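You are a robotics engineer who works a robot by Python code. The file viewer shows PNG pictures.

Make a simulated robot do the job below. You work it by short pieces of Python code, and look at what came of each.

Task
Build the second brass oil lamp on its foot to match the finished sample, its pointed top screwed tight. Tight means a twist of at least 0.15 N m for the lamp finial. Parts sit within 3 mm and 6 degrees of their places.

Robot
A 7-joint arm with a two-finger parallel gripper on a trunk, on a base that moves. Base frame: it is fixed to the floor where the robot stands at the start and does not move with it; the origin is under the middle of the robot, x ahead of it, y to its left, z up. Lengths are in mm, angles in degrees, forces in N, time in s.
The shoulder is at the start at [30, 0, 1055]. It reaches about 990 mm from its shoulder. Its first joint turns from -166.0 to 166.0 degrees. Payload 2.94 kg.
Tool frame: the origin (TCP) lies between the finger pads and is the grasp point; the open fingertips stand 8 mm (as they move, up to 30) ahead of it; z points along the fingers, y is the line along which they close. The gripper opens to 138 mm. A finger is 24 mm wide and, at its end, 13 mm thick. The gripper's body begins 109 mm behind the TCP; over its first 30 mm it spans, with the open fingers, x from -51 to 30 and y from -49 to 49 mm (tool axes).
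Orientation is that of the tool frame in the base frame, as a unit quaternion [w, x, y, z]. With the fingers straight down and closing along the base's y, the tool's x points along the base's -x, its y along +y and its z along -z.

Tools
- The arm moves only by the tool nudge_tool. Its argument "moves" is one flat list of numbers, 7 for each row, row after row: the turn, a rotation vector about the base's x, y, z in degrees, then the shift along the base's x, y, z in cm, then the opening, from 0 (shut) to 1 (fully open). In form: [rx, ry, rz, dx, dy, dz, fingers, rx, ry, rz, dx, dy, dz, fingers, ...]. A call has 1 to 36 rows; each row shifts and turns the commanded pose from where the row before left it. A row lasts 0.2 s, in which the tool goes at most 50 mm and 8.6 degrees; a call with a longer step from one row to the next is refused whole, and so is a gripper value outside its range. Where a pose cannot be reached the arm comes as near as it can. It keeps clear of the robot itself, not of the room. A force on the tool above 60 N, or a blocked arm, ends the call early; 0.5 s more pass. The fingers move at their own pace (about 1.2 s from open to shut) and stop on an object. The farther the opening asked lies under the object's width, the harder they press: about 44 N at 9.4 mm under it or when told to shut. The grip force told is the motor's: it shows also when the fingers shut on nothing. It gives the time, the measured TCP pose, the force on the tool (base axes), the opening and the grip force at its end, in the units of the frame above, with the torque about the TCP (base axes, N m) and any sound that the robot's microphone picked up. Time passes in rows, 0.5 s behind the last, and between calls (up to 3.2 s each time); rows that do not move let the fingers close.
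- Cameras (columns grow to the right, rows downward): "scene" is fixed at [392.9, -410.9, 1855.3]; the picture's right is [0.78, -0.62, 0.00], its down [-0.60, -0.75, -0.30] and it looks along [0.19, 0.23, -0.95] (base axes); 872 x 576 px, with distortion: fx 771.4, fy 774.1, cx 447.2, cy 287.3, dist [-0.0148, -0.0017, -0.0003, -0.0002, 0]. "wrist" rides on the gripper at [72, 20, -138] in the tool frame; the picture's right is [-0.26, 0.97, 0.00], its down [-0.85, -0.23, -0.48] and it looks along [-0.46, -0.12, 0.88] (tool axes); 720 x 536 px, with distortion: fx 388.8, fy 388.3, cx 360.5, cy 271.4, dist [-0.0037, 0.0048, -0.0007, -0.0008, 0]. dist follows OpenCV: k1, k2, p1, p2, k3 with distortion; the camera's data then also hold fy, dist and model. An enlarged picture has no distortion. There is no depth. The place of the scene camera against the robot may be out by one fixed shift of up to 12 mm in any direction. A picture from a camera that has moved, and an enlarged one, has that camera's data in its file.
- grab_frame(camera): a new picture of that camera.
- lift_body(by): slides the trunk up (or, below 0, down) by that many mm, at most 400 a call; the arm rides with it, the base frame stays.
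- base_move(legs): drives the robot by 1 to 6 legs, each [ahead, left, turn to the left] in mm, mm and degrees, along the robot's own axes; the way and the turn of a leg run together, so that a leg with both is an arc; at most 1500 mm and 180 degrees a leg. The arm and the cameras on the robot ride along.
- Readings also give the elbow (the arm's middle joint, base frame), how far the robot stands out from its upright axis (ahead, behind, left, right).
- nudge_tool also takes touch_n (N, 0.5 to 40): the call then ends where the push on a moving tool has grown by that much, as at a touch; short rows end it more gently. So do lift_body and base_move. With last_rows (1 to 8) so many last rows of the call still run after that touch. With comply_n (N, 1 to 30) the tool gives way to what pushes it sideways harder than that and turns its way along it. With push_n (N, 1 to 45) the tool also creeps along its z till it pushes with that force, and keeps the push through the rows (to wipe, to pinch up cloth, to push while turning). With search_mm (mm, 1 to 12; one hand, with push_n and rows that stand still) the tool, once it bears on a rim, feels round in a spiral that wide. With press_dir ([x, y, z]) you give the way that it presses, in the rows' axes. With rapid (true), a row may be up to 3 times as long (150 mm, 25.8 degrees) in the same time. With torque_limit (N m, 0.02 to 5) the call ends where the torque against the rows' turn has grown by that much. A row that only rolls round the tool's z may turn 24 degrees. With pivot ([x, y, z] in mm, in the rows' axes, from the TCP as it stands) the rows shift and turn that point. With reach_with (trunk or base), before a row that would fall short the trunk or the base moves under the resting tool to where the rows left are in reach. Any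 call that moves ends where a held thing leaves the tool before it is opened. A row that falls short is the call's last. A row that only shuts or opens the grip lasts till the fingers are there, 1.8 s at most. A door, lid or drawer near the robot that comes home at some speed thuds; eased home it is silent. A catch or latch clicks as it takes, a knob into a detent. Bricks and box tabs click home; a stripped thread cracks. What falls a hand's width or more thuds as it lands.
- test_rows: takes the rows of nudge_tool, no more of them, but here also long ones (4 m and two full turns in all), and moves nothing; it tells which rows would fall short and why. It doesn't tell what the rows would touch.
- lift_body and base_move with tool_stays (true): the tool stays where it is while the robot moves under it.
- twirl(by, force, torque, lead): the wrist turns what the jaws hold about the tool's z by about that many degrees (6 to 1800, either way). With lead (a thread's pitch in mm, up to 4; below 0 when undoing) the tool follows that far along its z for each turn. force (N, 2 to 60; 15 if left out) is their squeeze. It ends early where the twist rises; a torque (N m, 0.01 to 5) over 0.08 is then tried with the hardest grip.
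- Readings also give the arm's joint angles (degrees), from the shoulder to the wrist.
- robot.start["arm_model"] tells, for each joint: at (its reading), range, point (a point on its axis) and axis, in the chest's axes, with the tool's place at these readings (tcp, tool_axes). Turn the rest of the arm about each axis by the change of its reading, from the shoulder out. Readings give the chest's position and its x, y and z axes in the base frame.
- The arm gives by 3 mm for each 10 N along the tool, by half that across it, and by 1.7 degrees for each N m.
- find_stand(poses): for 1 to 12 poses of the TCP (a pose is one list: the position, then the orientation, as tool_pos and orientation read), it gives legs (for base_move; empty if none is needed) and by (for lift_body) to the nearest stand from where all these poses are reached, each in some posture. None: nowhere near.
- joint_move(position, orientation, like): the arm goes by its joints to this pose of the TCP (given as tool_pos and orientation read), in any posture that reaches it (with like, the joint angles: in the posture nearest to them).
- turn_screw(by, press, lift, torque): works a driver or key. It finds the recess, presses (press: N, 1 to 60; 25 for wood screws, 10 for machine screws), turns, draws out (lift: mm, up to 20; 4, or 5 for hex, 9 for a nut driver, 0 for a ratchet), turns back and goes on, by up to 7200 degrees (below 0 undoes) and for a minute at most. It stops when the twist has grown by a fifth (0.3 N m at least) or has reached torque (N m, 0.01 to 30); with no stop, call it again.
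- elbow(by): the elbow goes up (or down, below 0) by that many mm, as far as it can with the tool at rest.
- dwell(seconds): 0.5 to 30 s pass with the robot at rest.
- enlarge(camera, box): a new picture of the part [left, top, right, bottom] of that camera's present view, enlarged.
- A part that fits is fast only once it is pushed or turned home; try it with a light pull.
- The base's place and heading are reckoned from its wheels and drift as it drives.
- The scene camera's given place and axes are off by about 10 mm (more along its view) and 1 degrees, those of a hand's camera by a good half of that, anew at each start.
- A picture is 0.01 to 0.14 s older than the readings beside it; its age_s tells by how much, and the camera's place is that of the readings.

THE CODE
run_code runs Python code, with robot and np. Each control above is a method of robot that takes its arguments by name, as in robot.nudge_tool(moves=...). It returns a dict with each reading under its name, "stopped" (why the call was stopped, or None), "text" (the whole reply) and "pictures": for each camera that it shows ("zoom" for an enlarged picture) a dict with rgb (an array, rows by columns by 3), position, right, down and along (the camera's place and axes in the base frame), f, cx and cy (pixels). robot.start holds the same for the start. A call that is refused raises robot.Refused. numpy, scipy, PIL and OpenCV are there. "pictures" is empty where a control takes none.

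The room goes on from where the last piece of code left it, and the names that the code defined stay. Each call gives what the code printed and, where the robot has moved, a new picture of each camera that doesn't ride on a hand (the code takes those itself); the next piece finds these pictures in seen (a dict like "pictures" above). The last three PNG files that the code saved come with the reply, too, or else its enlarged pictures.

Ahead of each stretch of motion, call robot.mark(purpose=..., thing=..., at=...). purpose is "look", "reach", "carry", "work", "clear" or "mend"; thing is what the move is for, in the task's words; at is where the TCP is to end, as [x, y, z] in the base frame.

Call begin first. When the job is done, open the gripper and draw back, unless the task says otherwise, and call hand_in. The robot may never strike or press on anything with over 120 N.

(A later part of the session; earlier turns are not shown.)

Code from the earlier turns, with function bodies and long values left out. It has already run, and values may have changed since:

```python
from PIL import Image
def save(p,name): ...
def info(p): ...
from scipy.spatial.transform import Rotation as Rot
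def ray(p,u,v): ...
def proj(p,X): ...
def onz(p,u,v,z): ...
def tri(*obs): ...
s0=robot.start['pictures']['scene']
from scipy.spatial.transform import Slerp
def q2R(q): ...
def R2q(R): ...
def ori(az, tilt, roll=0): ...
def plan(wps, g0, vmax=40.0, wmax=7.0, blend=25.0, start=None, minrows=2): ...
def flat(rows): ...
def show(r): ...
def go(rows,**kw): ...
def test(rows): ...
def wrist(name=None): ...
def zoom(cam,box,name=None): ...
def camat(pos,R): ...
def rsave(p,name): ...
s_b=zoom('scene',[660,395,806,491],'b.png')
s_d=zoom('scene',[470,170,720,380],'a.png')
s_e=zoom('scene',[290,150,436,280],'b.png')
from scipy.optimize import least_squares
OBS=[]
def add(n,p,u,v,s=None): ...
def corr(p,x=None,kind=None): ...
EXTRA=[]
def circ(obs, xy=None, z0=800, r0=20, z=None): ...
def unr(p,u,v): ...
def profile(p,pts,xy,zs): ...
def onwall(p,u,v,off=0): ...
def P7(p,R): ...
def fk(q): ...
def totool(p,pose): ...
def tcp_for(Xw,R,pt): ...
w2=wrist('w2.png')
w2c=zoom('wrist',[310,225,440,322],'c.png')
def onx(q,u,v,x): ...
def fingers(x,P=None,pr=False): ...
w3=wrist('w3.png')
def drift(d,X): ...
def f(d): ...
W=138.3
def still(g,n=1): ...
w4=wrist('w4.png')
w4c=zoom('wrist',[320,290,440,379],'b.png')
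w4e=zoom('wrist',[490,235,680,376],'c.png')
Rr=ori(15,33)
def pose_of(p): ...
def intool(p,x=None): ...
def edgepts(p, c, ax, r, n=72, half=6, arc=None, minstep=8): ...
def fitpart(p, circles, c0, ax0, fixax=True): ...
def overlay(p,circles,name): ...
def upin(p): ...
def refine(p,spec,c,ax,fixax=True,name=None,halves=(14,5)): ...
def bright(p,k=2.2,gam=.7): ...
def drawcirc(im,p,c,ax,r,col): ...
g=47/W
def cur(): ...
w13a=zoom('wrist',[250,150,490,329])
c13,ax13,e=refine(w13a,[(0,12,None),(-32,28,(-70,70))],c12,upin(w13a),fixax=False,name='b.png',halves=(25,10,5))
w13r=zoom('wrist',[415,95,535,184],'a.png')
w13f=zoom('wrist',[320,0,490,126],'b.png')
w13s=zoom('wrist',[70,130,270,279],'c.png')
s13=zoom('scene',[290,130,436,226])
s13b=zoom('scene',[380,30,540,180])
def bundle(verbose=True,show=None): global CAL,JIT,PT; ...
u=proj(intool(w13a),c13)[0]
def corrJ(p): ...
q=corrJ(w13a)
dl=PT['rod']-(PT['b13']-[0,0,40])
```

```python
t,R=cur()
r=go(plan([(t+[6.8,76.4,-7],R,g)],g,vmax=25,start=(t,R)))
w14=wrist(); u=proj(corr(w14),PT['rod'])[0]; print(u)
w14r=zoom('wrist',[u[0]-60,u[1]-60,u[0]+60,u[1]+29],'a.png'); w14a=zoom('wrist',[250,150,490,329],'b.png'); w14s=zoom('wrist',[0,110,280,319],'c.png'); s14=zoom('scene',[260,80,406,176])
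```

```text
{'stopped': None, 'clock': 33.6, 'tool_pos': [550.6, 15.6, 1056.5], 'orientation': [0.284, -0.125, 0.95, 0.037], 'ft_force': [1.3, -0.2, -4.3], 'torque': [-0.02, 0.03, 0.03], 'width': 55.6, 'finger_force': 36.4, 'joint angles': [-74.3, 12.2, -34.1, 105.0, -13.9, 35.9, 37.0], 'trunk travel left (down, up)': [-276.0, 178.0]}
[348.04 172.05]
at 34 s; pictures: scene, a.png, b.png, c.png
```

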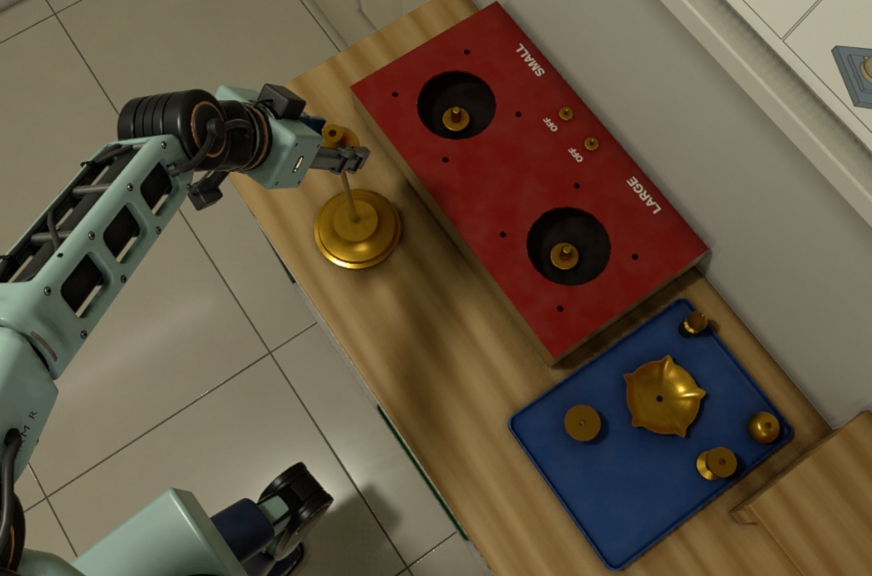

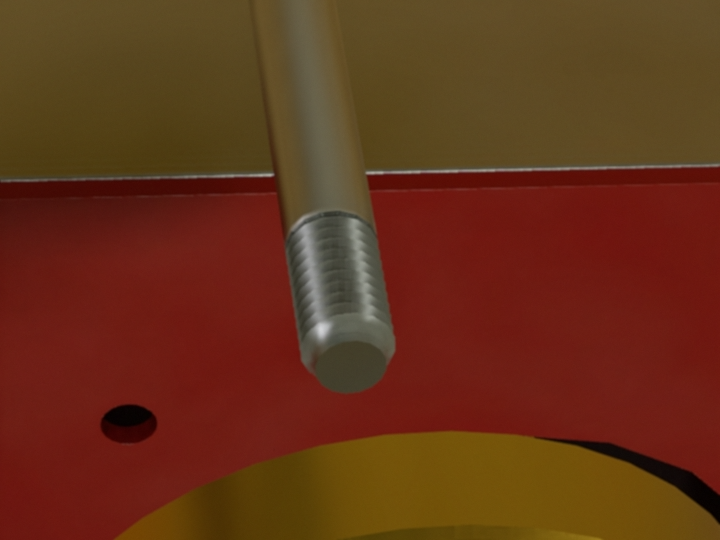

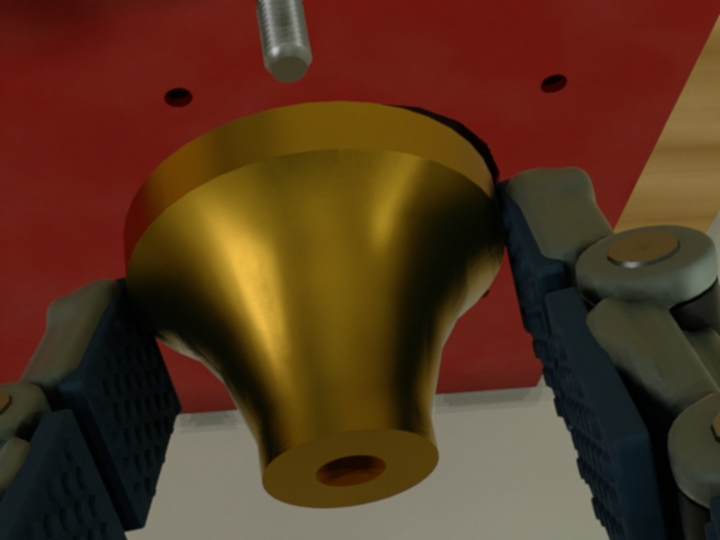

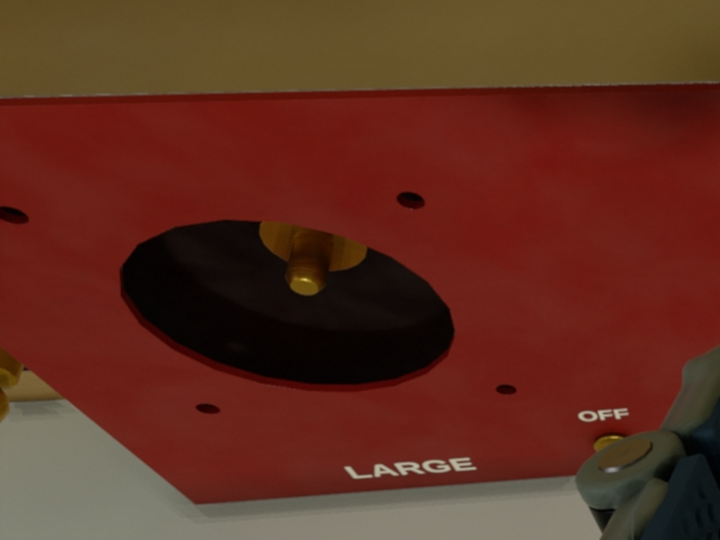

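```python
save(s14,'a.png')
for o in [('rod',w14r,350,366.5),('h5',w14r,129,423.5),('h6',w14a,553.5,83),('h1',w14s,12,215),('h2',w14s,411,200),('h3',w14s,506,389.5),('h4',w14s,207.5,409),('jet',w14s,305.5,286),('h3',w13a,30,310)]: add(*o)
bundle(show=['rod','b13','h1','h5','h6','jet2','bell'],verbose=True)
def w2t(p,X):
    q=corrJ(p); qt=intool(p); M=np.stack([q['right'],q['down'],q['along']],1); Mt=np.stack([qt['right'],qt['down'],qt['along']],1)
    return qt['position']+Mt@M.T@(np.array(X)-q['position']), Mt@M.T
c14,ax14,e=refine(w14a,[(0,12,None),(-32,28,(-70,70)),(-40,28,(-60,60))],c13,ax13,fixax=False,name='b.png',halves=(8,4)); print(c14,ax14,e)
rt_,Mwt=w2t(w14a,PT['rod']); base=c14-40*ax14
print('rod in tool',rt_,'base',base,'world offset rod-base',Mwt.T@(rt_-base),'axis in world',Mwt.T@ax14*57.3)
print('stereo wrist only',tri((corrJ(w13r),406.5,400.5),(corrJ(w14r),350,366.5)), tri((corr(w13r),406.5,400.5),(corr(w14r),350,366.5)))
# rod diameter from its edges
def roddia(p,L,Rr_,xy):
    q=corrJ(p); out=[]
    for u in (L,Rr_):
        o,d=ray(q,*u); n=np.cross(d,[0,0,1]); n/=np.linalg.norm(n); out.append((np.r_[xy,0]-o)@n)
    return out,abs(out[0]-out[1])
print(roddia(w14r,(272,150),(364.5,150),PT['rod'][:2]),roddia(w14r,(249,5),(335.5,5),PT['rod'][:2]),roddia(w13r,(282,215),(378,215),PT['rod'][:2]),roddia(w13f,(385,0),(438,0),PT['rod'][:2]))
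```

```text
cost 24.803527931724325 cal [-9.52  7.92  6.69  1.06  0.05 -0.28  1.22 -1.5   2.06  0.68 -0.38 -0.07] 
sd [3.77 2.59 1.53 0.15 0.21 0.09 0.36 0.69 1.34 0.11 0.09 0.06]
b13 [ 547.6   -56.88 1075.07] [1.59 0.58 1.22] [[0.3, 0.5], [0.2, 0.1]]
bell [ 596.92 -494.59  825.95] [1.48 0.78 1.4 ] [[0.8, -0.1], [-0.4, 0.6], [-0.5, -0.5], [-0.1, 0.1], [-0.2, 0.0], [0.2, -0.2]]
h1 [ 687.37 -270.85  856.94] [1.67 0.58 1.55] [[-0.2, -0.2], [0.5, 0.4], [-0.0, -0.0], [-0.2, 0.2]]
h5 [703.74  -1.74 856.99] [1.83 0.8  1.56] [[-0.1, -0.3], [-0.2, 0.2], [-0.1, -0.1], [-0.1, -0.2]]
h6 [711.62 127.97 857.  ] [1.96 1.19 1.56] [[-0.0, 0.1], [-0.2, -0.3], [0.3, 0.3]]
jet2 [772.39  58.91 841.68] [2.18 1.1  1.81] [[0.6, 1.0], [1.0, 0.3]]
rod [554.75  18.78 993.82] [1.53 0.73 1.39] [[-0.6, 0.0], [-0.9, -0.6], [0.2, -0.0]]
[[-0.04  0.08  0.06 -0.01 -0.02  0.02]
 [-0.02  0.21 -0.16  0.03  0.07 -0.03]
 [-0.32  0.09  0.79  0.01  0.02  0.01]
 [ 0.2   0.1  -0.61  0.02 -0.08  0.02]
 [ 0.11 -0.25 -0.25 -0.02  0.05 -0.06]
 [ 0.24  0.61 -0.33 -0.01 -0.02 -0.02]
 [-0.34 -0.73  0.58  0.01 -0.08 -0.05]]
[-10.35   0.06  -4.  ] [-0.55  0.   -0.84] 0.062350452907952235
rod in tool [29.86  0.76 57.08] base [11.54  0.   29.48] world offset rod-base [ -0.43   0.62 -33.13] axis in world [ 0.    0.18 57.3 ]
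stereo wrist only (array([554.54,  18.74, 994.03]), [0.0, 0.0]) (array([553.59,  18.69, 994.88]), [0.2, 0.2])
([np.float64(-3.741039842226006), np.float64(4.280075181115726)], np.float64(8.021115023341732)) ([np.float64(-3.8633346654952865), np.float64(3.99298772582699)], np.float64(7.856322391322276)) ([np.float64(-3.9511936656539643), np.float64(3.922999571896033)], np.float64(7.8741932375499974)) ([np.float64(-3.535224599359005), np.float64(4.599783943723764)], np.float64(8.135008543082769))
at 34 s; pictures: a.png, b.png
```

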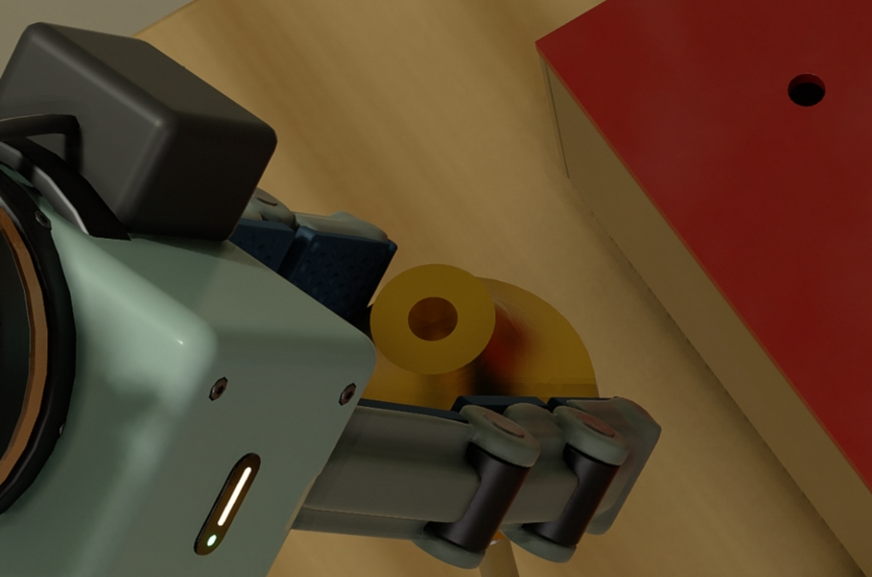

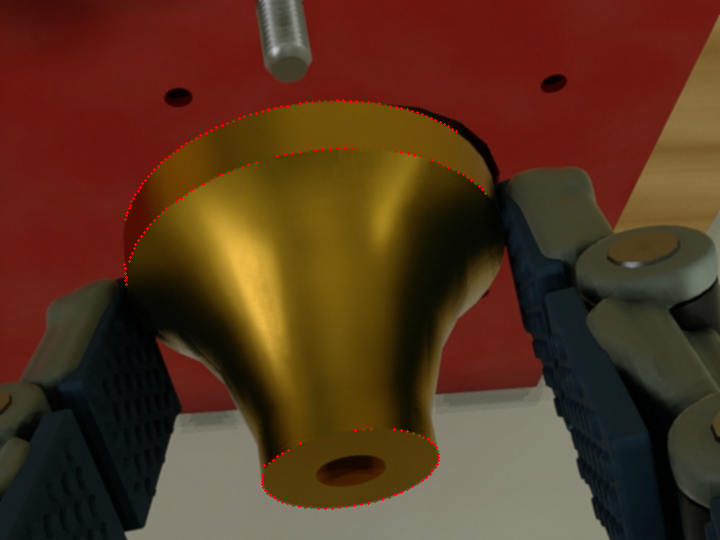

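```python
print('scene check of bell top',onz(corr(s14),432.5,319,PT['rod'][2]+73.1),PT['rod'])
def down(dist,g,dxy=(0,0),step=5.,first=3):
    n=int(np.ceil(dist/step)); rows=np.zeros((n,7)); rows[:,5]=-dist/n/10; rows[:,6]=g
    k=min(first,n); rows[:k,3]=dxy[0]/10/k; rows[:k,4]=dxy[1]/10/k
    return rows
r=go(down(66,g,(-0.6,0.5)),touch_n=3)
w15a=zoom('wrist',[250,150,490,329],'a.png')
```

```text
scene check of bell top [ 555.27   18.12 1066.92] [554.75  18.78 993.82]
{'stopped': None, 'clock': 36.8, 'tool_pos': [549.7, 17.4, 991.3], 'orientation': [0.284, -0.125, 0.95, 0.037], 'ft_force': [-0.1, -0.4, -4.7], 'torque': [-0.02, 0.03, -0.01], 'width': 55.6, 'finger_force': 37.0, 'joint angles': [-73.1, 17.2, -33.3, 110.7, -13.7, 25.9, 39.4], 'trunk travel left (down, up)': [-276.0, 178.0]}
at 37 s; pictures: scene, a.png
```

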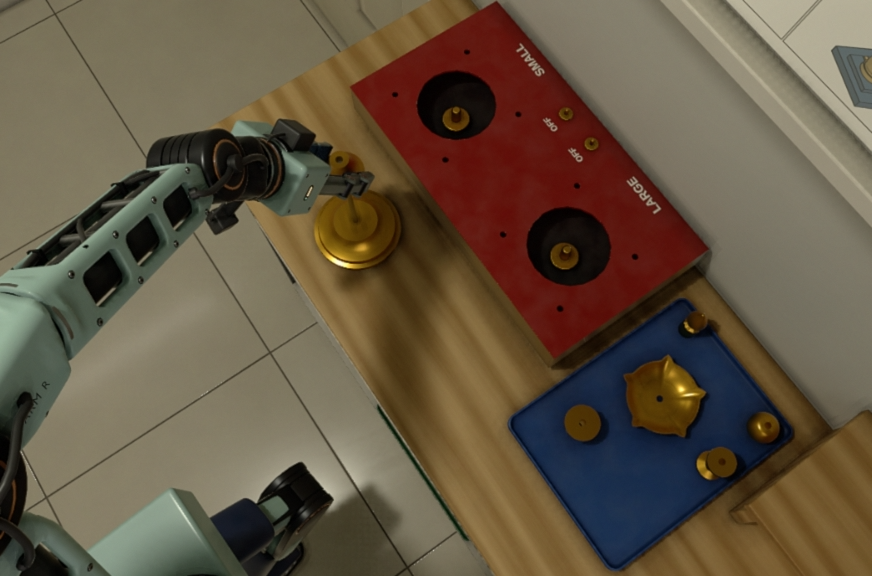

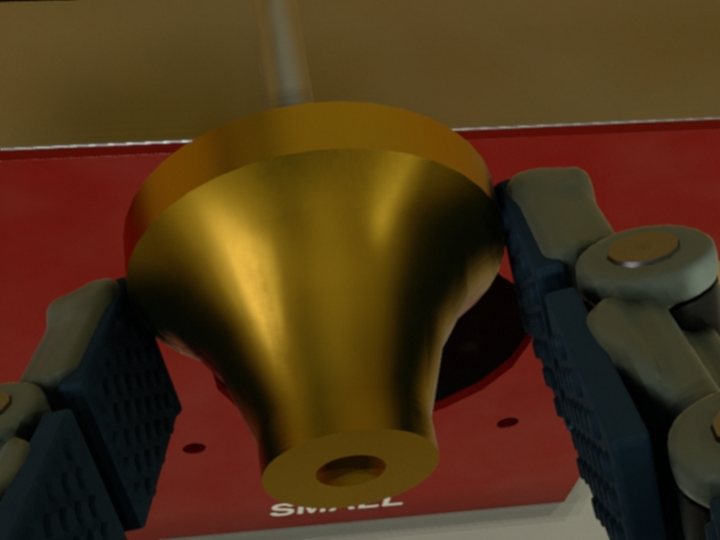

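```python
P15=cur(); print(P15[0])
r=go(down(128,g,step=14),comply_n=3)
if r['stopped'] is None: r=go(down(26,g,step=3),touch_n=4)
w16=wrist('w.png'); w16a=zoom('wrist',[250,150,490,329],'a.png'); P16=cur(); print(P16[0])
```

```text
[549.62  17.76 991.87]
{'stopped': None, 'clock': 39.2, 'tool_pos': [550.1, 17.1, 864.2], 'orientation': [0.285, -0.125, 0.95, 0.037], 'ft_force': [-0.2, -0.1, -4.3], 'torque': [-0.04, 0.04, 0.0], 'width': 55.6, 'finger_force': 36.9, 'joint angles': [-70.5, 31.7, -31.3, 116.6, -11.2, 6.8, 43.3], 'trunk travel left (down, up)': [-276.0, 178.0]}
{'stopped': "stopped in row 9: the force on the tool changed by as much as was asked; the commanded pose now lies on the row's line, as far along as the tool got", 'clock': 41.5, 'tool_pos': [549.5, 15.8, 846.2], 'orientation': [0.284, -0.125, 0.95, 0.037], 'ft_force': [-0.7, -0.7, -2.2], 'torque': [0.0, 0.03, 0.01], 'width': 55.6, 'finger_force': 36.7, 'joint angles': [-69.9, 34.1, -30.8, 116.9, -10.6, 4.3, 43.6], 'trunk travel left (down, up)': [-276.0, 178.0]}
[548.68  16.23 846.42]
at 41 s; pictures: scene, w.png, a.png
```

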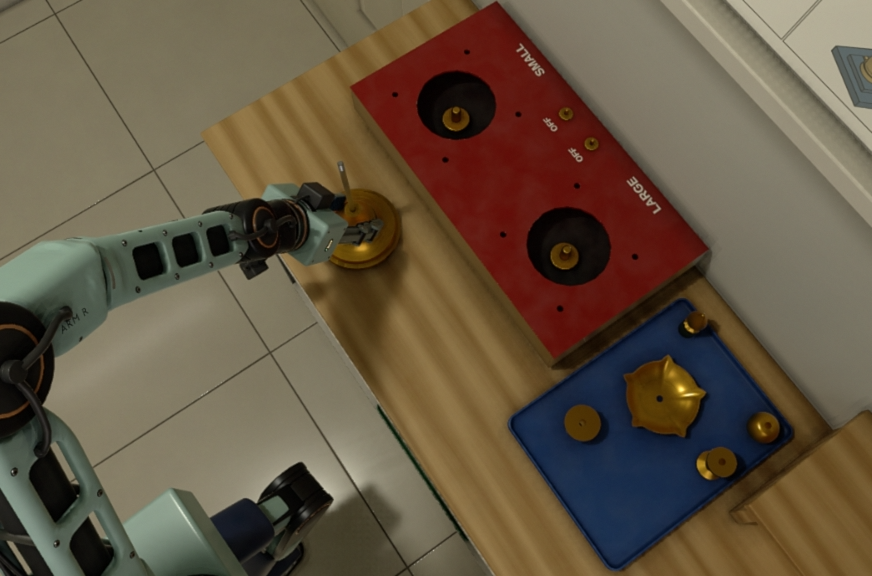

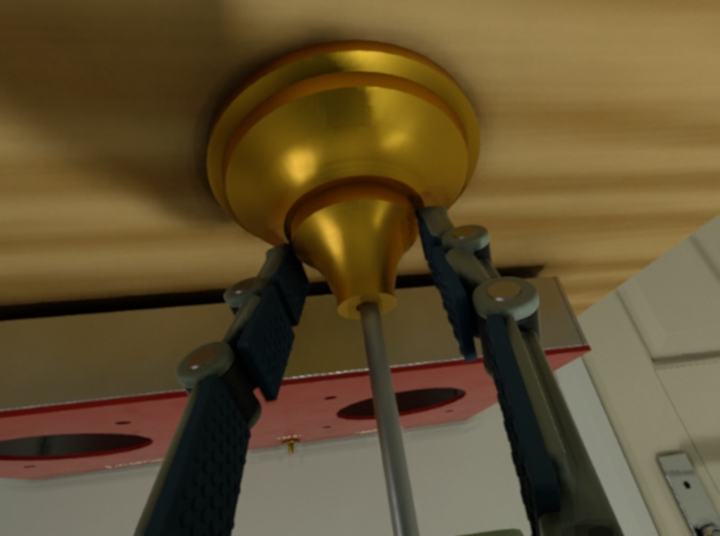

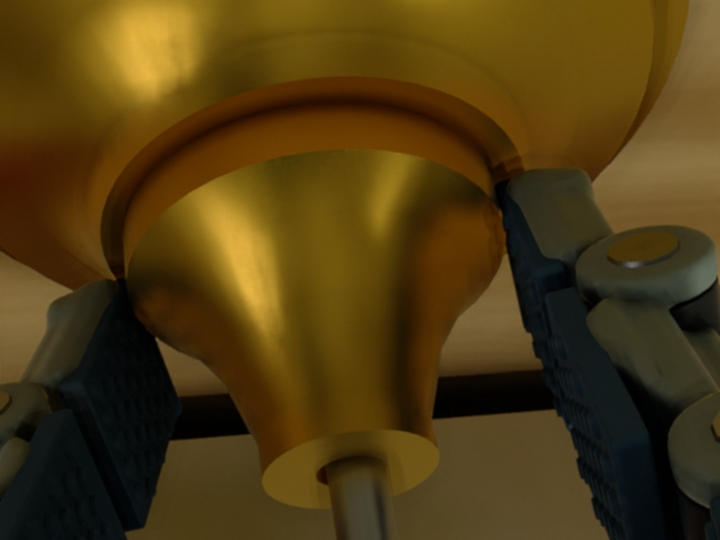

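```python
sc0=corr(s0)
print('shelf top corner',tri((sc0,751,498),(corrJ(w2),312,357),(corrJ(w4),305,458)),'far',tri((sc0,868,411),(corrJ(w2),400,392),(corrJ(w4),408,460)))
print('shelf under corner',tri((corrJ(w2),310,339),(corrJ(w4),303,433),(corrJ(w3),309,336)))
Sp=PT['spool'][:2]
print('top',circ([(w4c,[(188,462),(488,418),(380,390),(285,489),(260,409),(420,467)]),(w2c,[(215,361),(445,328),(350,291),(300,403)])],Sp,832))
print('top under',circ([(w4c,[(186,420),(380,349),(260,369),(470,362)]),(w2c,[(211,335),(340,264)])],Sp,828))
print('low flange top',circ([(w4c,[(145,140),(427,102),(320,62),(200,93)]),(w2c,[(182,140),(400,115),(315,66)])],Sp,792))
print('low flange bot',circ([(w4c,[(141,115),(320,29),(200,58),(405,50)]),(w2c,[(179,125),(310,44)])],Sp,788))
Rs=ori(-30,33)
pgS=tcp_for(PT['spool']-[0,0,2.5],Rs,[0,0,12]); phS=pgS+Rs.apply([0,0,-35])+[0,0,20]; print(pgS,phS)
t,R=cur(); go_=58/W
back=t+R.apply([0,0,-95])
rows=plan([(back,R,72/W),(np.array([490,-130,950.]),ori(2,33),66/W),(np.array([620,-470,945.]),ori(-26,33),go_),(phS,Rs,go_)],72/W,vmax=45,blend=40); test(np.vstack([still(72/W),rows]))
```

```text
shelf top corner (array([ 699.08, -601.56,  889.73]), [5.0, 2.2, 2.8]) far (array([ 892.03, -613.43,  890.66]), [1.4, 1.4, 0.6])
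shelf under corner (array([ 694.37, -602.17,  874.68]), [0.6, 0.2, 0.8])
top [ 723.73 -553.02  834.67   38.23    1.98]
top under [ 723.73 -553.02  829.63   37.84    1.12]
low flange top [ 723.73 -553.02  791.96   38.06    1.2 ]
low flange bot [ 723.73 -553.02  787.33   38.11    1.16]
[ 718.07 -549.75  841.37] [ 701.56 -540.22  890.72]
19 rows: every row is in reach
at 41 s; pictures: scene
```

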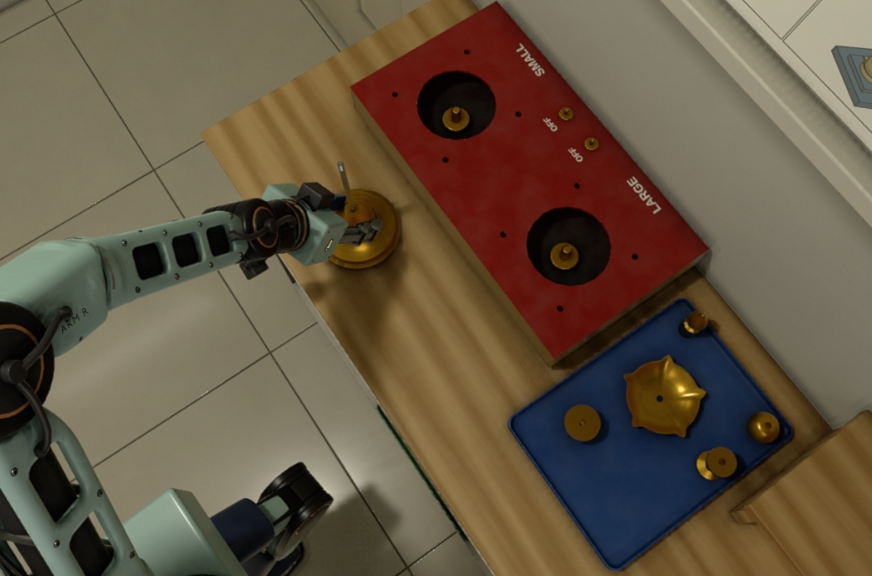

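```python
Rs=ori(-40,33); go_=52/W
pgS=tcp_for(PT['spool']-[0,0,2.5],Rs,[0,0,12]); phS=pgS+Rs.apply([0,0,-55])+[0,0,5]; print(pgS,phS)
rows=plan([(back,R,70/W),(np.array([495,-120,955.]),ori(3,33),64/W),(np.array([635,-465,945.]),ori(-34,33),go_),(phS,Rs,go_)],70/W,vmax=45,blend=35,start=(t,R))
robot.mark(purpose='clear',thing='bell-shaped lamp part',at=[float(x) for x in back])
r=go(still(70/W))
robot.mark(purpose='reach',thing='spool-shaped lamp part',at=[float(x) for x in pgS])
r=go(rows)
w17=wrist('w.png'); u=proj(corr(w17),PT['spool']-[0,0,20])[0]; w17a=zoom('wrist',[u[0]-100,u[1]-75,u[0]+100,u[1]+74])
SPOOL=[(0,19,None),(-43,19,(-90,90))]
t,R=cur(); c17,ax,e=refine(w17a,SPOOL,R.inv().apply(PT['spool']-t),upin(w17a),name='a.png',halves=(20,8,4)); print(t,c17,t+R.apply(c17),e)
```

```text
[ 718.72 -548.82  841.37] [ 695.77 -529.56  892.49]
{'stopped': None, 'clock': 42.0, 'tool_pos': [549.7, 16.0, 846.5], 'orientation': [0.284, -0.125, 0.95, 0.037], 'ft_force': [-1.2, 0.7, 0.3], 'torque': [0.01, -0.01, -0.01], 'width': 69.9, 'finger_force': 0.0, 'joint angles': [-69.9, 34.1, -30.7, 116.9, -10.6, 4.3, 43.5], 'trunk travel left (down, up)': [-276.0, 178.0]}
{'stopped': None, 'clock': 46.6, 'tool_pos': [695.8, -528.9, 890.7], 'orientation': [0.266, 0.329, 0.901, -0.099], 'ft_force': [-0.1, 0.7, -0.6], 'torque': [0.02, 0.02, 0.03], 'width': 51.9, 'finger_force': 0.1, 'joint angles': [-8.6, 35.7, -28.3, 101.9, 1.0, 16.5, 28.5], 'trunk travel left (down, up)': [-276.0, 178.0]}
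[ 696.04 -529.42  890.56] [ 0.57  0.81 68.95] [ 724.68 -552.89  832.38] 0.061519026180149934
at 47 s; pictures: scene, w.png, a.png
```

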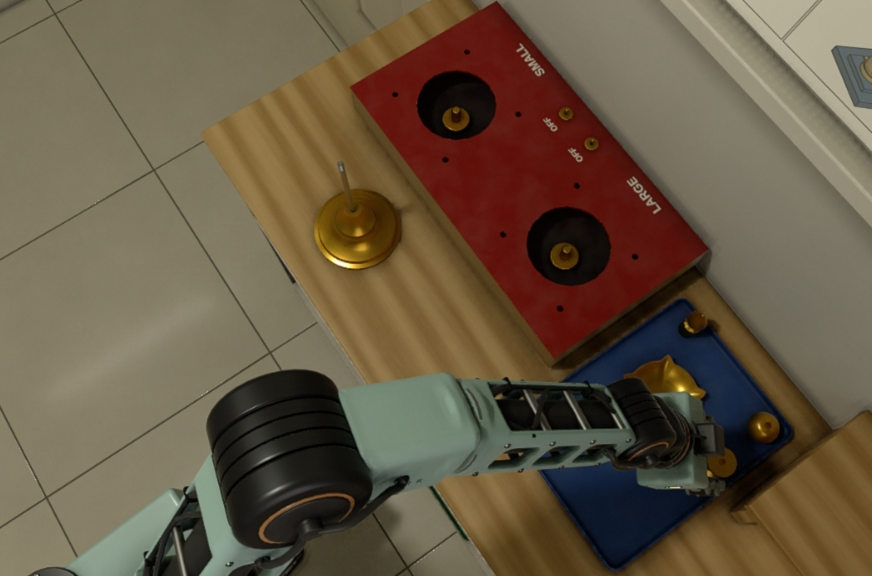

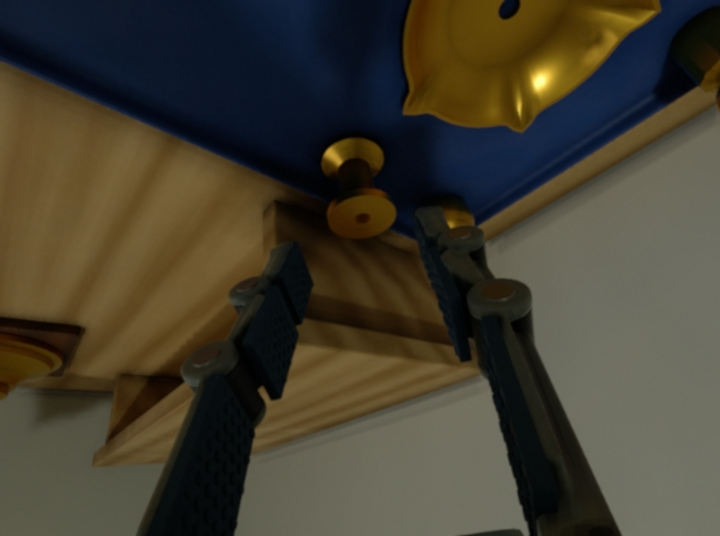

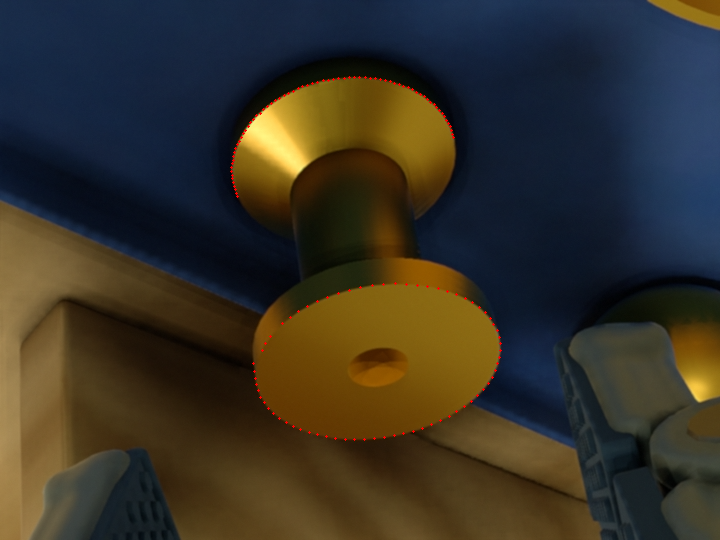

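```python
d=R.apply(c17-[-1.4,0,8]); 
rows=plan([(t+d,R,46/W)],go_,vmax=22,start=(t,R)); g=30/W
r=go(np.vstack([rows,still(46/W),still(g,2)]))
BOX=[250,150,490,329]
w18a=zoom('wrist',BOX); c18,ax18,e=refine(w18a,[(0,19,(-60,60)),(0,19,(125,235)),(-43,19,(-90,90))],np.array([-1.4,0,8]),upin(w18a),fixax=False,name='a.png',halves=(20,8,4)); print(c18,ax18,upin(w18a),e)
```

```text
{'stopped': None, 'clock': 48.9, 'tool_pos': [720.2, -549.4, 838.8], 'orientation': [0.266, 0.33, 0.901, -0.097], 'ft_force': [0.5, 0.3, -0.1], 'torque': [0.02, -0.01, -0.01], 'width': 37.4, 'finger_force': 26.6, 'joint angles': [-2.6, 43.8, -23.6, 96.2, 2.9, 13.1, 27.0], 'trunk travel left (down, up)': [-276.0, 178.0]}
[-1.17  0.02  8.35] [-0.55  0.   -0.84] [-0.54  0.   -0.84] 0.04051533356905705
at 49 s; pictures: scene, a.png
```

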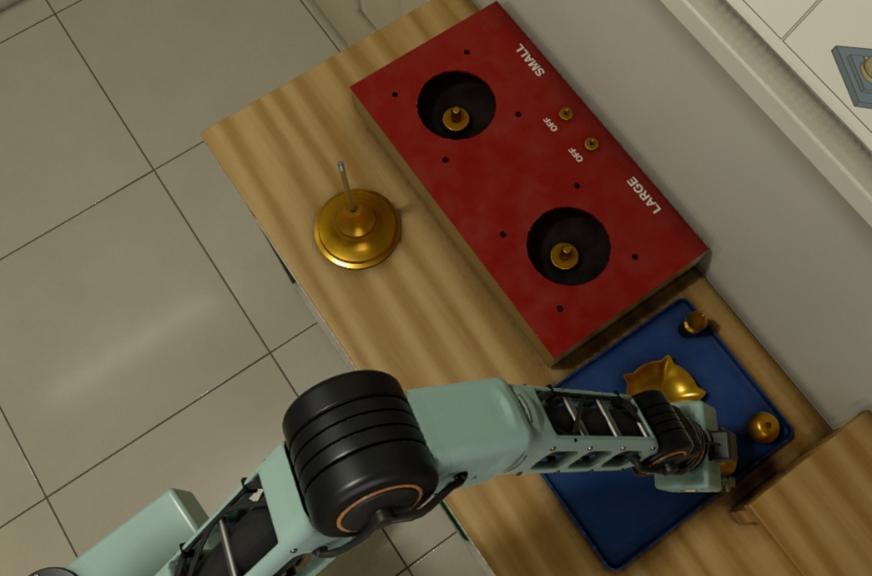

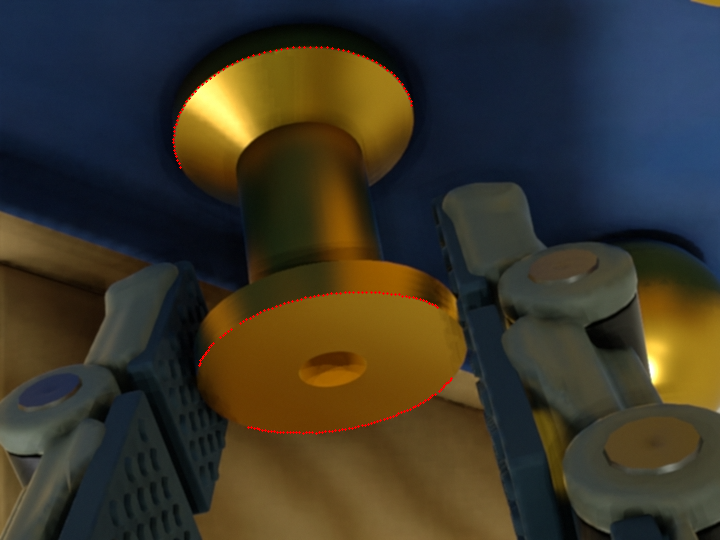

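```python
RODP=np.array([555.4,18.7,993.8])
def carry(hbase,gap,g,lift,via,Rt=None,vmax=42):
    Rt=Rr if Rt is None else Rt
    t,R=cur(); pH=tcp_for(RODP+[0,0,gap],Rt,hbase)
    mid=Slerp([0,1],Rot.concatenate([R,Rt]))
    t1=t+[0,0,4]
    wps=[(t+[0,0,25],R,g),(t+np.array(lift),R,g)]+[(np.array(v[:3],float),mid(v[3]),g) for v in via]+[(pH+[0,-90,8],mid(.95),g),(pH,Rt,g)]
    return np.vstack([[0,0,0,0,0,.4,g],plan(wps,g,vmax=vmax,blend=30,start=(t1,R))]),pH
def rodcheck(p_guess=None,name='b.png'):
    w=wrist(); u=proj(corr(w),PT['rod'])[0]
    return zoom('wrist',[u[0]-60,u[1]-60,u[0]+60,u[1]+29],name)
hb=c18-48*ax18
rows,pH=carry(hb,27,g,[-15,15,75],[(610,-300,1030,.55)]); print(pH); test(rows)
robot.mark(purpose='carry',thing='spool-shaped lamp part',at=[float(x) for x in pH-[0,0,165]])
r=go(rows)
w19a=zoom('wrist',[250,110,490,289]); c19,ax19,e=refine(w19a,[(0,19,(-60,60)),(0,19,(125,235)),(-43,19,(-90,90)),(-48,19,(-70,70))],c18,ax18,fixax=False,name='a.png',halves=(8,4)); print(c19,ax19,upin(w19a),e)
w19r=rodcheck(); s19=zoom('scene',[260,80,406,176],'c.png')
```

```text
[ 550.07   17.33 1075.16]
20 rows: every row is in reach
{'stopped': None, 'clock': 53.5, 'tool_pos': [550.7, 17.2, 1077.0], 'orientation': [0.28, -0.128, 0.951, 0.037], 'ft_force': [-0.7, 0.5, -2.2], 'torque': [0.02, 0.04, 0.02], 'width': 37.4, 'finger_force': 26.5, 'joint angles': [-49.8, 9.6, -6.2, 102.5, -22.1, 40.8, 42.1], 'trunk travel left (down, up)': [-276.0, 178.0]}
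[-1.33 -0.05  8.7 ] [-0.55  0.   -0.84] [-0.54 -0.   -0.84] 0.0499942698174947
at 53 s; pictures: scene, a.png, b.png, c.png
```

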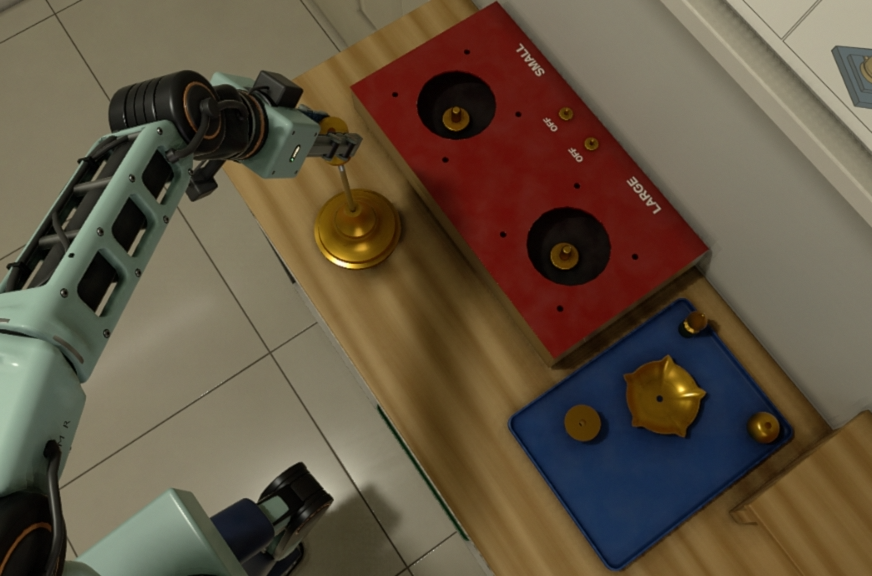

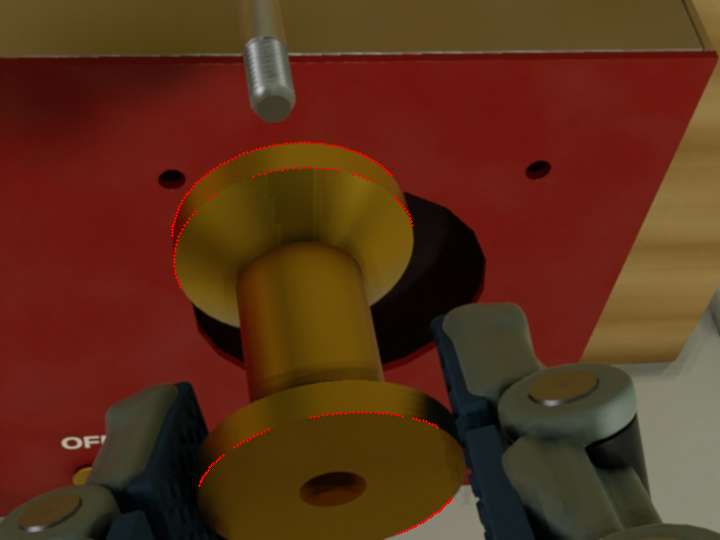

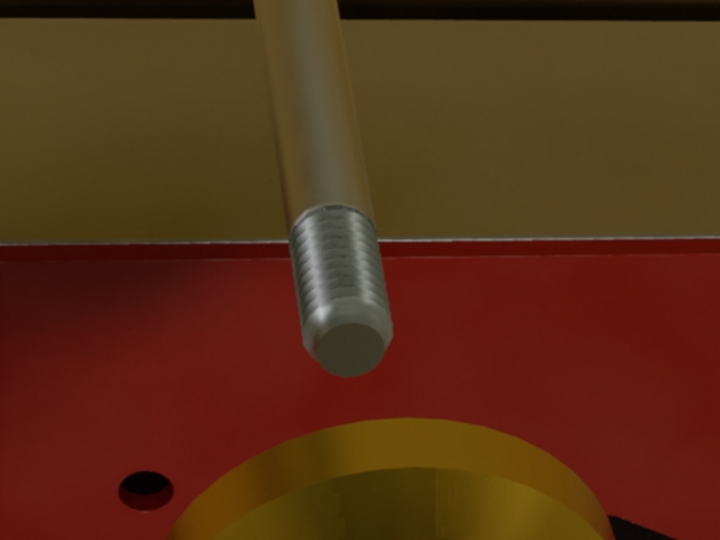

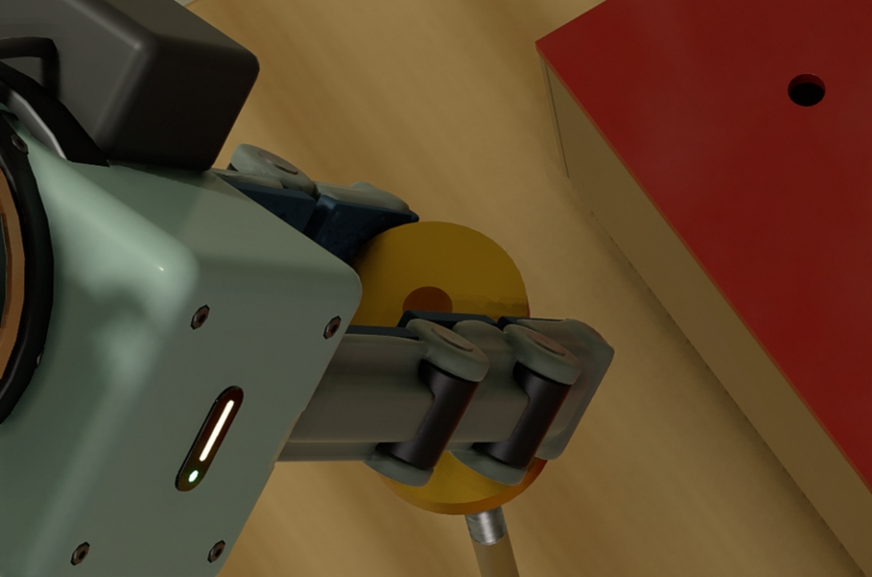

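```python
def locate(obs):
    p0=obs[0][1]
    def f(j):
        x=CAL.copy(); x[6:]+=j
        return np.r_[np.concatenate([(proj(corr(p,x,'w'),PT[n])[0]-[u,v])/(p['f']/389*.2) for n,p,u,v in obs]),j/[.7,.7,.7,.12,.12,.12]]
    s=least_squares(f,np.zeros(6)); JIT[tuple(p0['position'])]=s.x; print('jit',s.x,'res',s.fun[:-6])
def offset(p,base,ax):
    rt_,M=w2t(p,PT['rod']); o=M.T@(rt_-base); print('rod - base',o,'axis lean',(M.T@ax)[:2]*57.3); return o
locate([('rod',w19r,348.5,349.5),('h5',w19r,146,490.5),('h6',w19a,538.5,169.5)])
o=offset(w19a,c19-48*ax19,ax19)
print('scene',PT['rod']-onz(corr(s19),427.5,308,PT['rod'][2]-o[2]+48))
```

```text
jit [0.7  0.87 0.4  0.02 0.   0.02] res [ 0.28  0.43 -0.19 -0.42 -0.08 -0.06]
rod - base [  0.03   0.36 -28.7 ] axis lean [0.23 0.29]
scene [ -0.35   0.12 -76.7 ]
at 53 s; pictures: none, as the robot has not moved
```

```python
def thread(o,seat,g,first=18):
    tot=PT['rod'][2]-o[2]-seat; d1=-o[2]+first
    r=go(down(d1,g,o[:2]),touch_n=3)
    if r['stopped'] is not None: return r
    d2=tot-d1-7
    if d2>5:
        r=go(down(d2,g,step=14),comply_n=3)
        if r['stopped'] is not None: return r
    return go(down(13 if d2>5 else d2+13,g,step=2.6),touch_n=4)
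r=thread(np.array([-0.1,0.3,o[2]]),855.3,g)
t,R=cur(); print('base at',t+R.apply(c19-48*ax19)); wrist('w.png');
```

```text
{'stopped': None, 'clock': 56.0, 'tool_pos': [550.7, 17.7, 1027.8], 'orientation': [0.28, -0.128, 0.951, 0.036], 'ft_force': [-0.1, 0.5, -1.9], 'torque': [-0.02, 0.0, -0.04], 'width': 37.4, 'finger_force': 26.2, 'joint angles': [-50.4, 12.5, -6.9, 107.0, -25.3, 33.9, 46.6], 'trunk travel left (down, up)': [-276.0, 178.0]}
{'stopped': None, 'clock': 58.2, 'tool_pos': [550.9, 16.9, 914.3], 'orientation': [0.28, -0.129, 0.951, 0.037], 'ft_force': [-1.2, 0.1, -1.7], 'torque': [-0.01, -0.01, -0.01], 'width': 37.4, 'finger_force': 26.5, 'joint angles': [-56.4, 22.8, -14.3, 114.7, -36.1, 17.3, 61.7], 'trunk travel left (down, up)': [-276.0, 178.0]}
{'stopped': "stopped in row 4: the force on the tool changed by as much as was asked; the commanded pose now lies on the row's line, as far along as the tool got", 'clock': 59.5, 'tool_pos': [550.0, 17.8, 909.4], 'orientation': [0.28, -0.129, 0.95, 0.038], 'ft_force': [-0.7, -0.2, 1.6], 'torque': [0.03, -0.03, 0.01], 'width': 37.4, 'finger_force': 26.0, 'joint angles': [-56.9, 23.5, -15.0, 114.9, -36.6, 16.4, 62.4], 'trunk travel left (down, up)': [-275.0, 178.0]}
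base at [555.08  18.93 854.68]
at 60 s; pictures: scene, w.png
```

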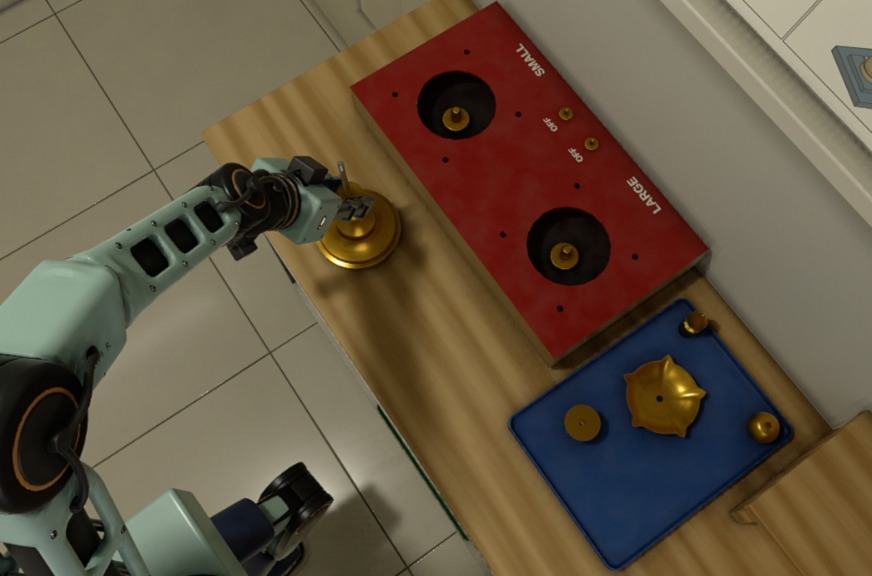

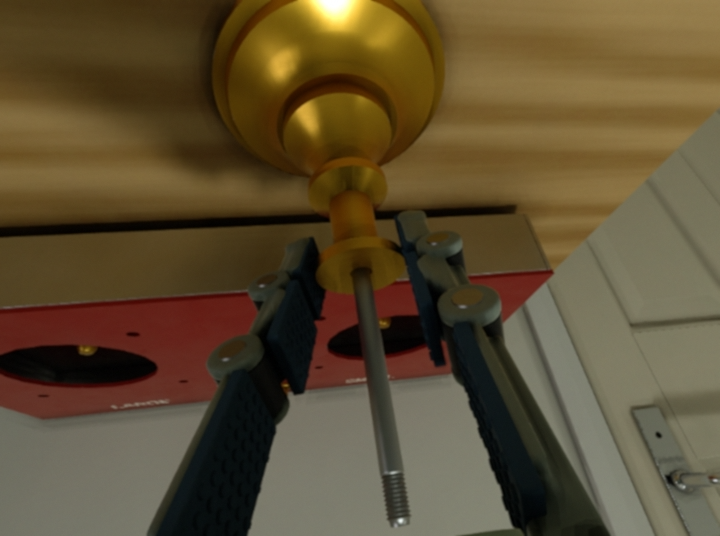

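```python
def plane(p,a,b):
    q=corrJ(p) if abs(p['position'][2]-1855.3)>1 else corr(p); o,d1=ray(q,*a); _,d2=ray(q,*b); n=np.cross(d1,d2); return o,n/np.linalg.norm(n)
def line_z(pl,p,pts):
    q=corr(p); o,n=pl; out=[]
    for u in pts:
        oo,d=ray(q,*u); out.append(oo+d*((o-oo)@n)/(d@n))
    return np.array(out)
print('right rim',line_z(plane(w4c,(0,190),(240,322)),s_b,[(366,576),(780,258)]),line_z(plane(w2c,(0,114),(225,303)),s_b,[(366,576),(780,258)]))
print('back rim',line_z(plane(w2c,(590,384),(719,343)),s_b,[(633,0),(783,190)]),line_z(plane(w4e,(120,334),(520,222)),s_b,[(633,0),(783,190)]))
z=zoom('scene',[720,385,818,475]); Image.fromarray(bright(z)).save('a.png'); sball=z
Image.fromarray(bright(w4c)).save('b.png')
# ball: sphere fit from outlines
def sph(obs):
    def f(x):
        out=[]
        for p,l in obs:
            q=corrJ(p) if abs(p['position'][2]-1855.3)>1 else corr(p)
            for u in l:
                o,d=ray(q,*u); out.append(np.linalg.norm(np.cross(x[:3]-o,d))-x[3])
        return out
    s=least_squares(f,[809,-559,804,21]); return s.x,s.fun
print(sph([(s_b,[(516,195),(711,198),(612,106),(615,288),(545,128),(682,262)]),(w2c,[(587,375),(381,395),(490,480),(420,457),(560,447),(560,310)]),(w4c,[(651,365),(620,290),(620,455),(400,315)])]))
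```

```text
right rim [[ 708.59 -585.84  795.26]
 [ 833.2  -594.51  793.73]] [[ 708.63 -585.87  795.12]
 [ 832.89 -594.38  794.45]]
back rim [[ 849.06 -531.72  795.24]
 [ 844.55 -583.99  794.81]] [[ 848.97 -531.69  795.45]
 [ 844.07 -583.81  795.92]]
(array([ 809.15, -559.22,  803.97,   20.55]), array([-0.14,  0.09, -0.46,  0.11, -0.42, -0.46,  0.47,  0.02,  0.23, -0.16,  0.43,  0.08,  0.19,  0.04, -0.38,  0.35]))
at 60 s; pictures: a.png, b.png
```

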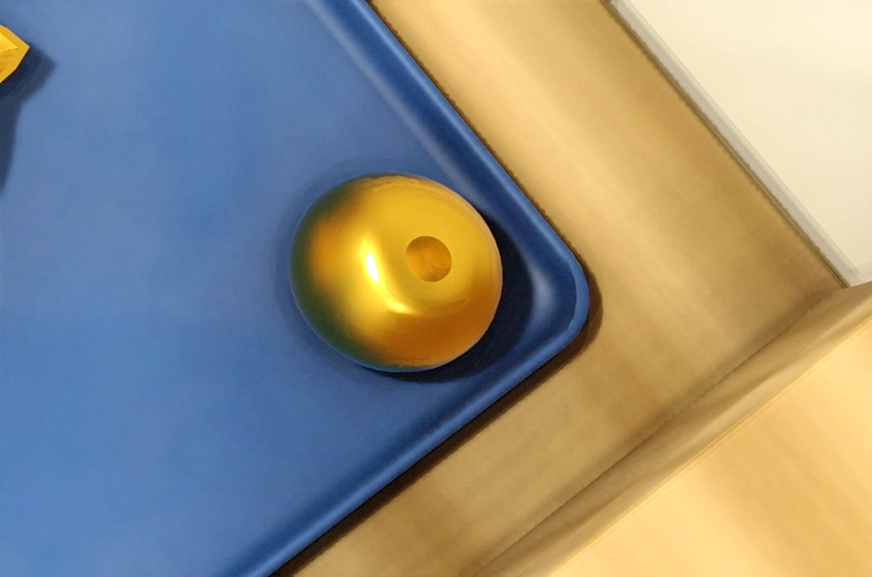

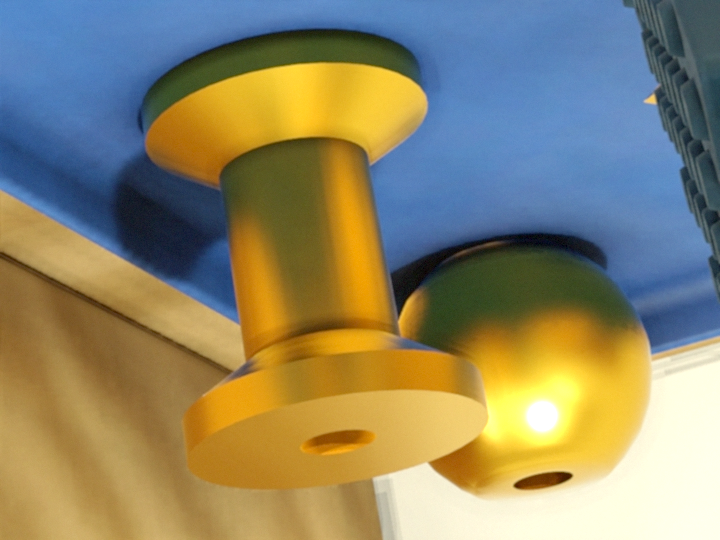

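```python
Rl=ori(-52,33); go_=52/W
BC=np.array([809.1,-559.1,804.])
pgL=tcp_for(BC,Rl,[1,0,20.5]); phL=pgL+Rl.apply([0,0,-50])+[0,0,3]; print(pgL,phL)
t,R=cur(); back=t+R.apply([0,0,-85])+[-8,-2,-8]
rows=plan([(back,R,56/W),(np.array([505,-120,975.]),ori(2,33),54/W),(np.array([700,-445,935.]),ori(-44,33),go_),(phL,Rl,go_)],56/W,vmax=45,blend=35,start=(t,R)); test(rows)
robot.mark(purpose='clear',thing='spool-shaped lamp part',at=[float(x) for x in back])
r=go(still(56/W))
robot.mark(purpose='reach',thing='ball-shaped lamp part',at=[float(x) for x in pgL])
r=go(rows)
w20=wrist('w.png'); u=proj(corr(w20),BC)[0]; w20a=zoom('wrist',[u[0]-70,u[1]-52,u[0]+70,u[1]+52]); Image.fromarray(bright(w20a,1.5)).save('a.png')
```

```text
[ 802.74 -550.96  821.74] [ 785.98 -529.5   866.67]
19 rows: every row is in reach
{'stopped': None, 'clock': 60.3, 'tool_pos': [550.0, 17.8, 909.3], 'orientation': [0.28, -0.129, 0.95, 0.038], 'ft_force': [0.6, 0.2, -0.1], 'torque': [0.01, 0.01, -0.01], 'width': 55.5, 'finger_force': 0.0, 'joint angles': [-56.9, 23.5, -15.0, 114.9, -36.6, 16.4, 62.4], 'trunk travel left (down, up)': [-275.0, 178.0]}
{'stopped': None, 'clock': 64.6, 'tool_pos': [788.6, -528.4, 867.5], 'orientation': [0.254, 0.421, 0.862, -0.127], 'ft_force': [-0.4, 0.0, -0.1], 'torque': [-0.01, -0.01, -0.02], 'width': 51.8, 'finger_force': 0.0, 'joint angles': [-4.5, 51.4, -21.9, 74.6, -11.9, 33.1, 54.9], 'trunk travel left (down, up)': [-275.0, 178.0]}
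at 65 s; pictures: scene, w.png, a.png
```

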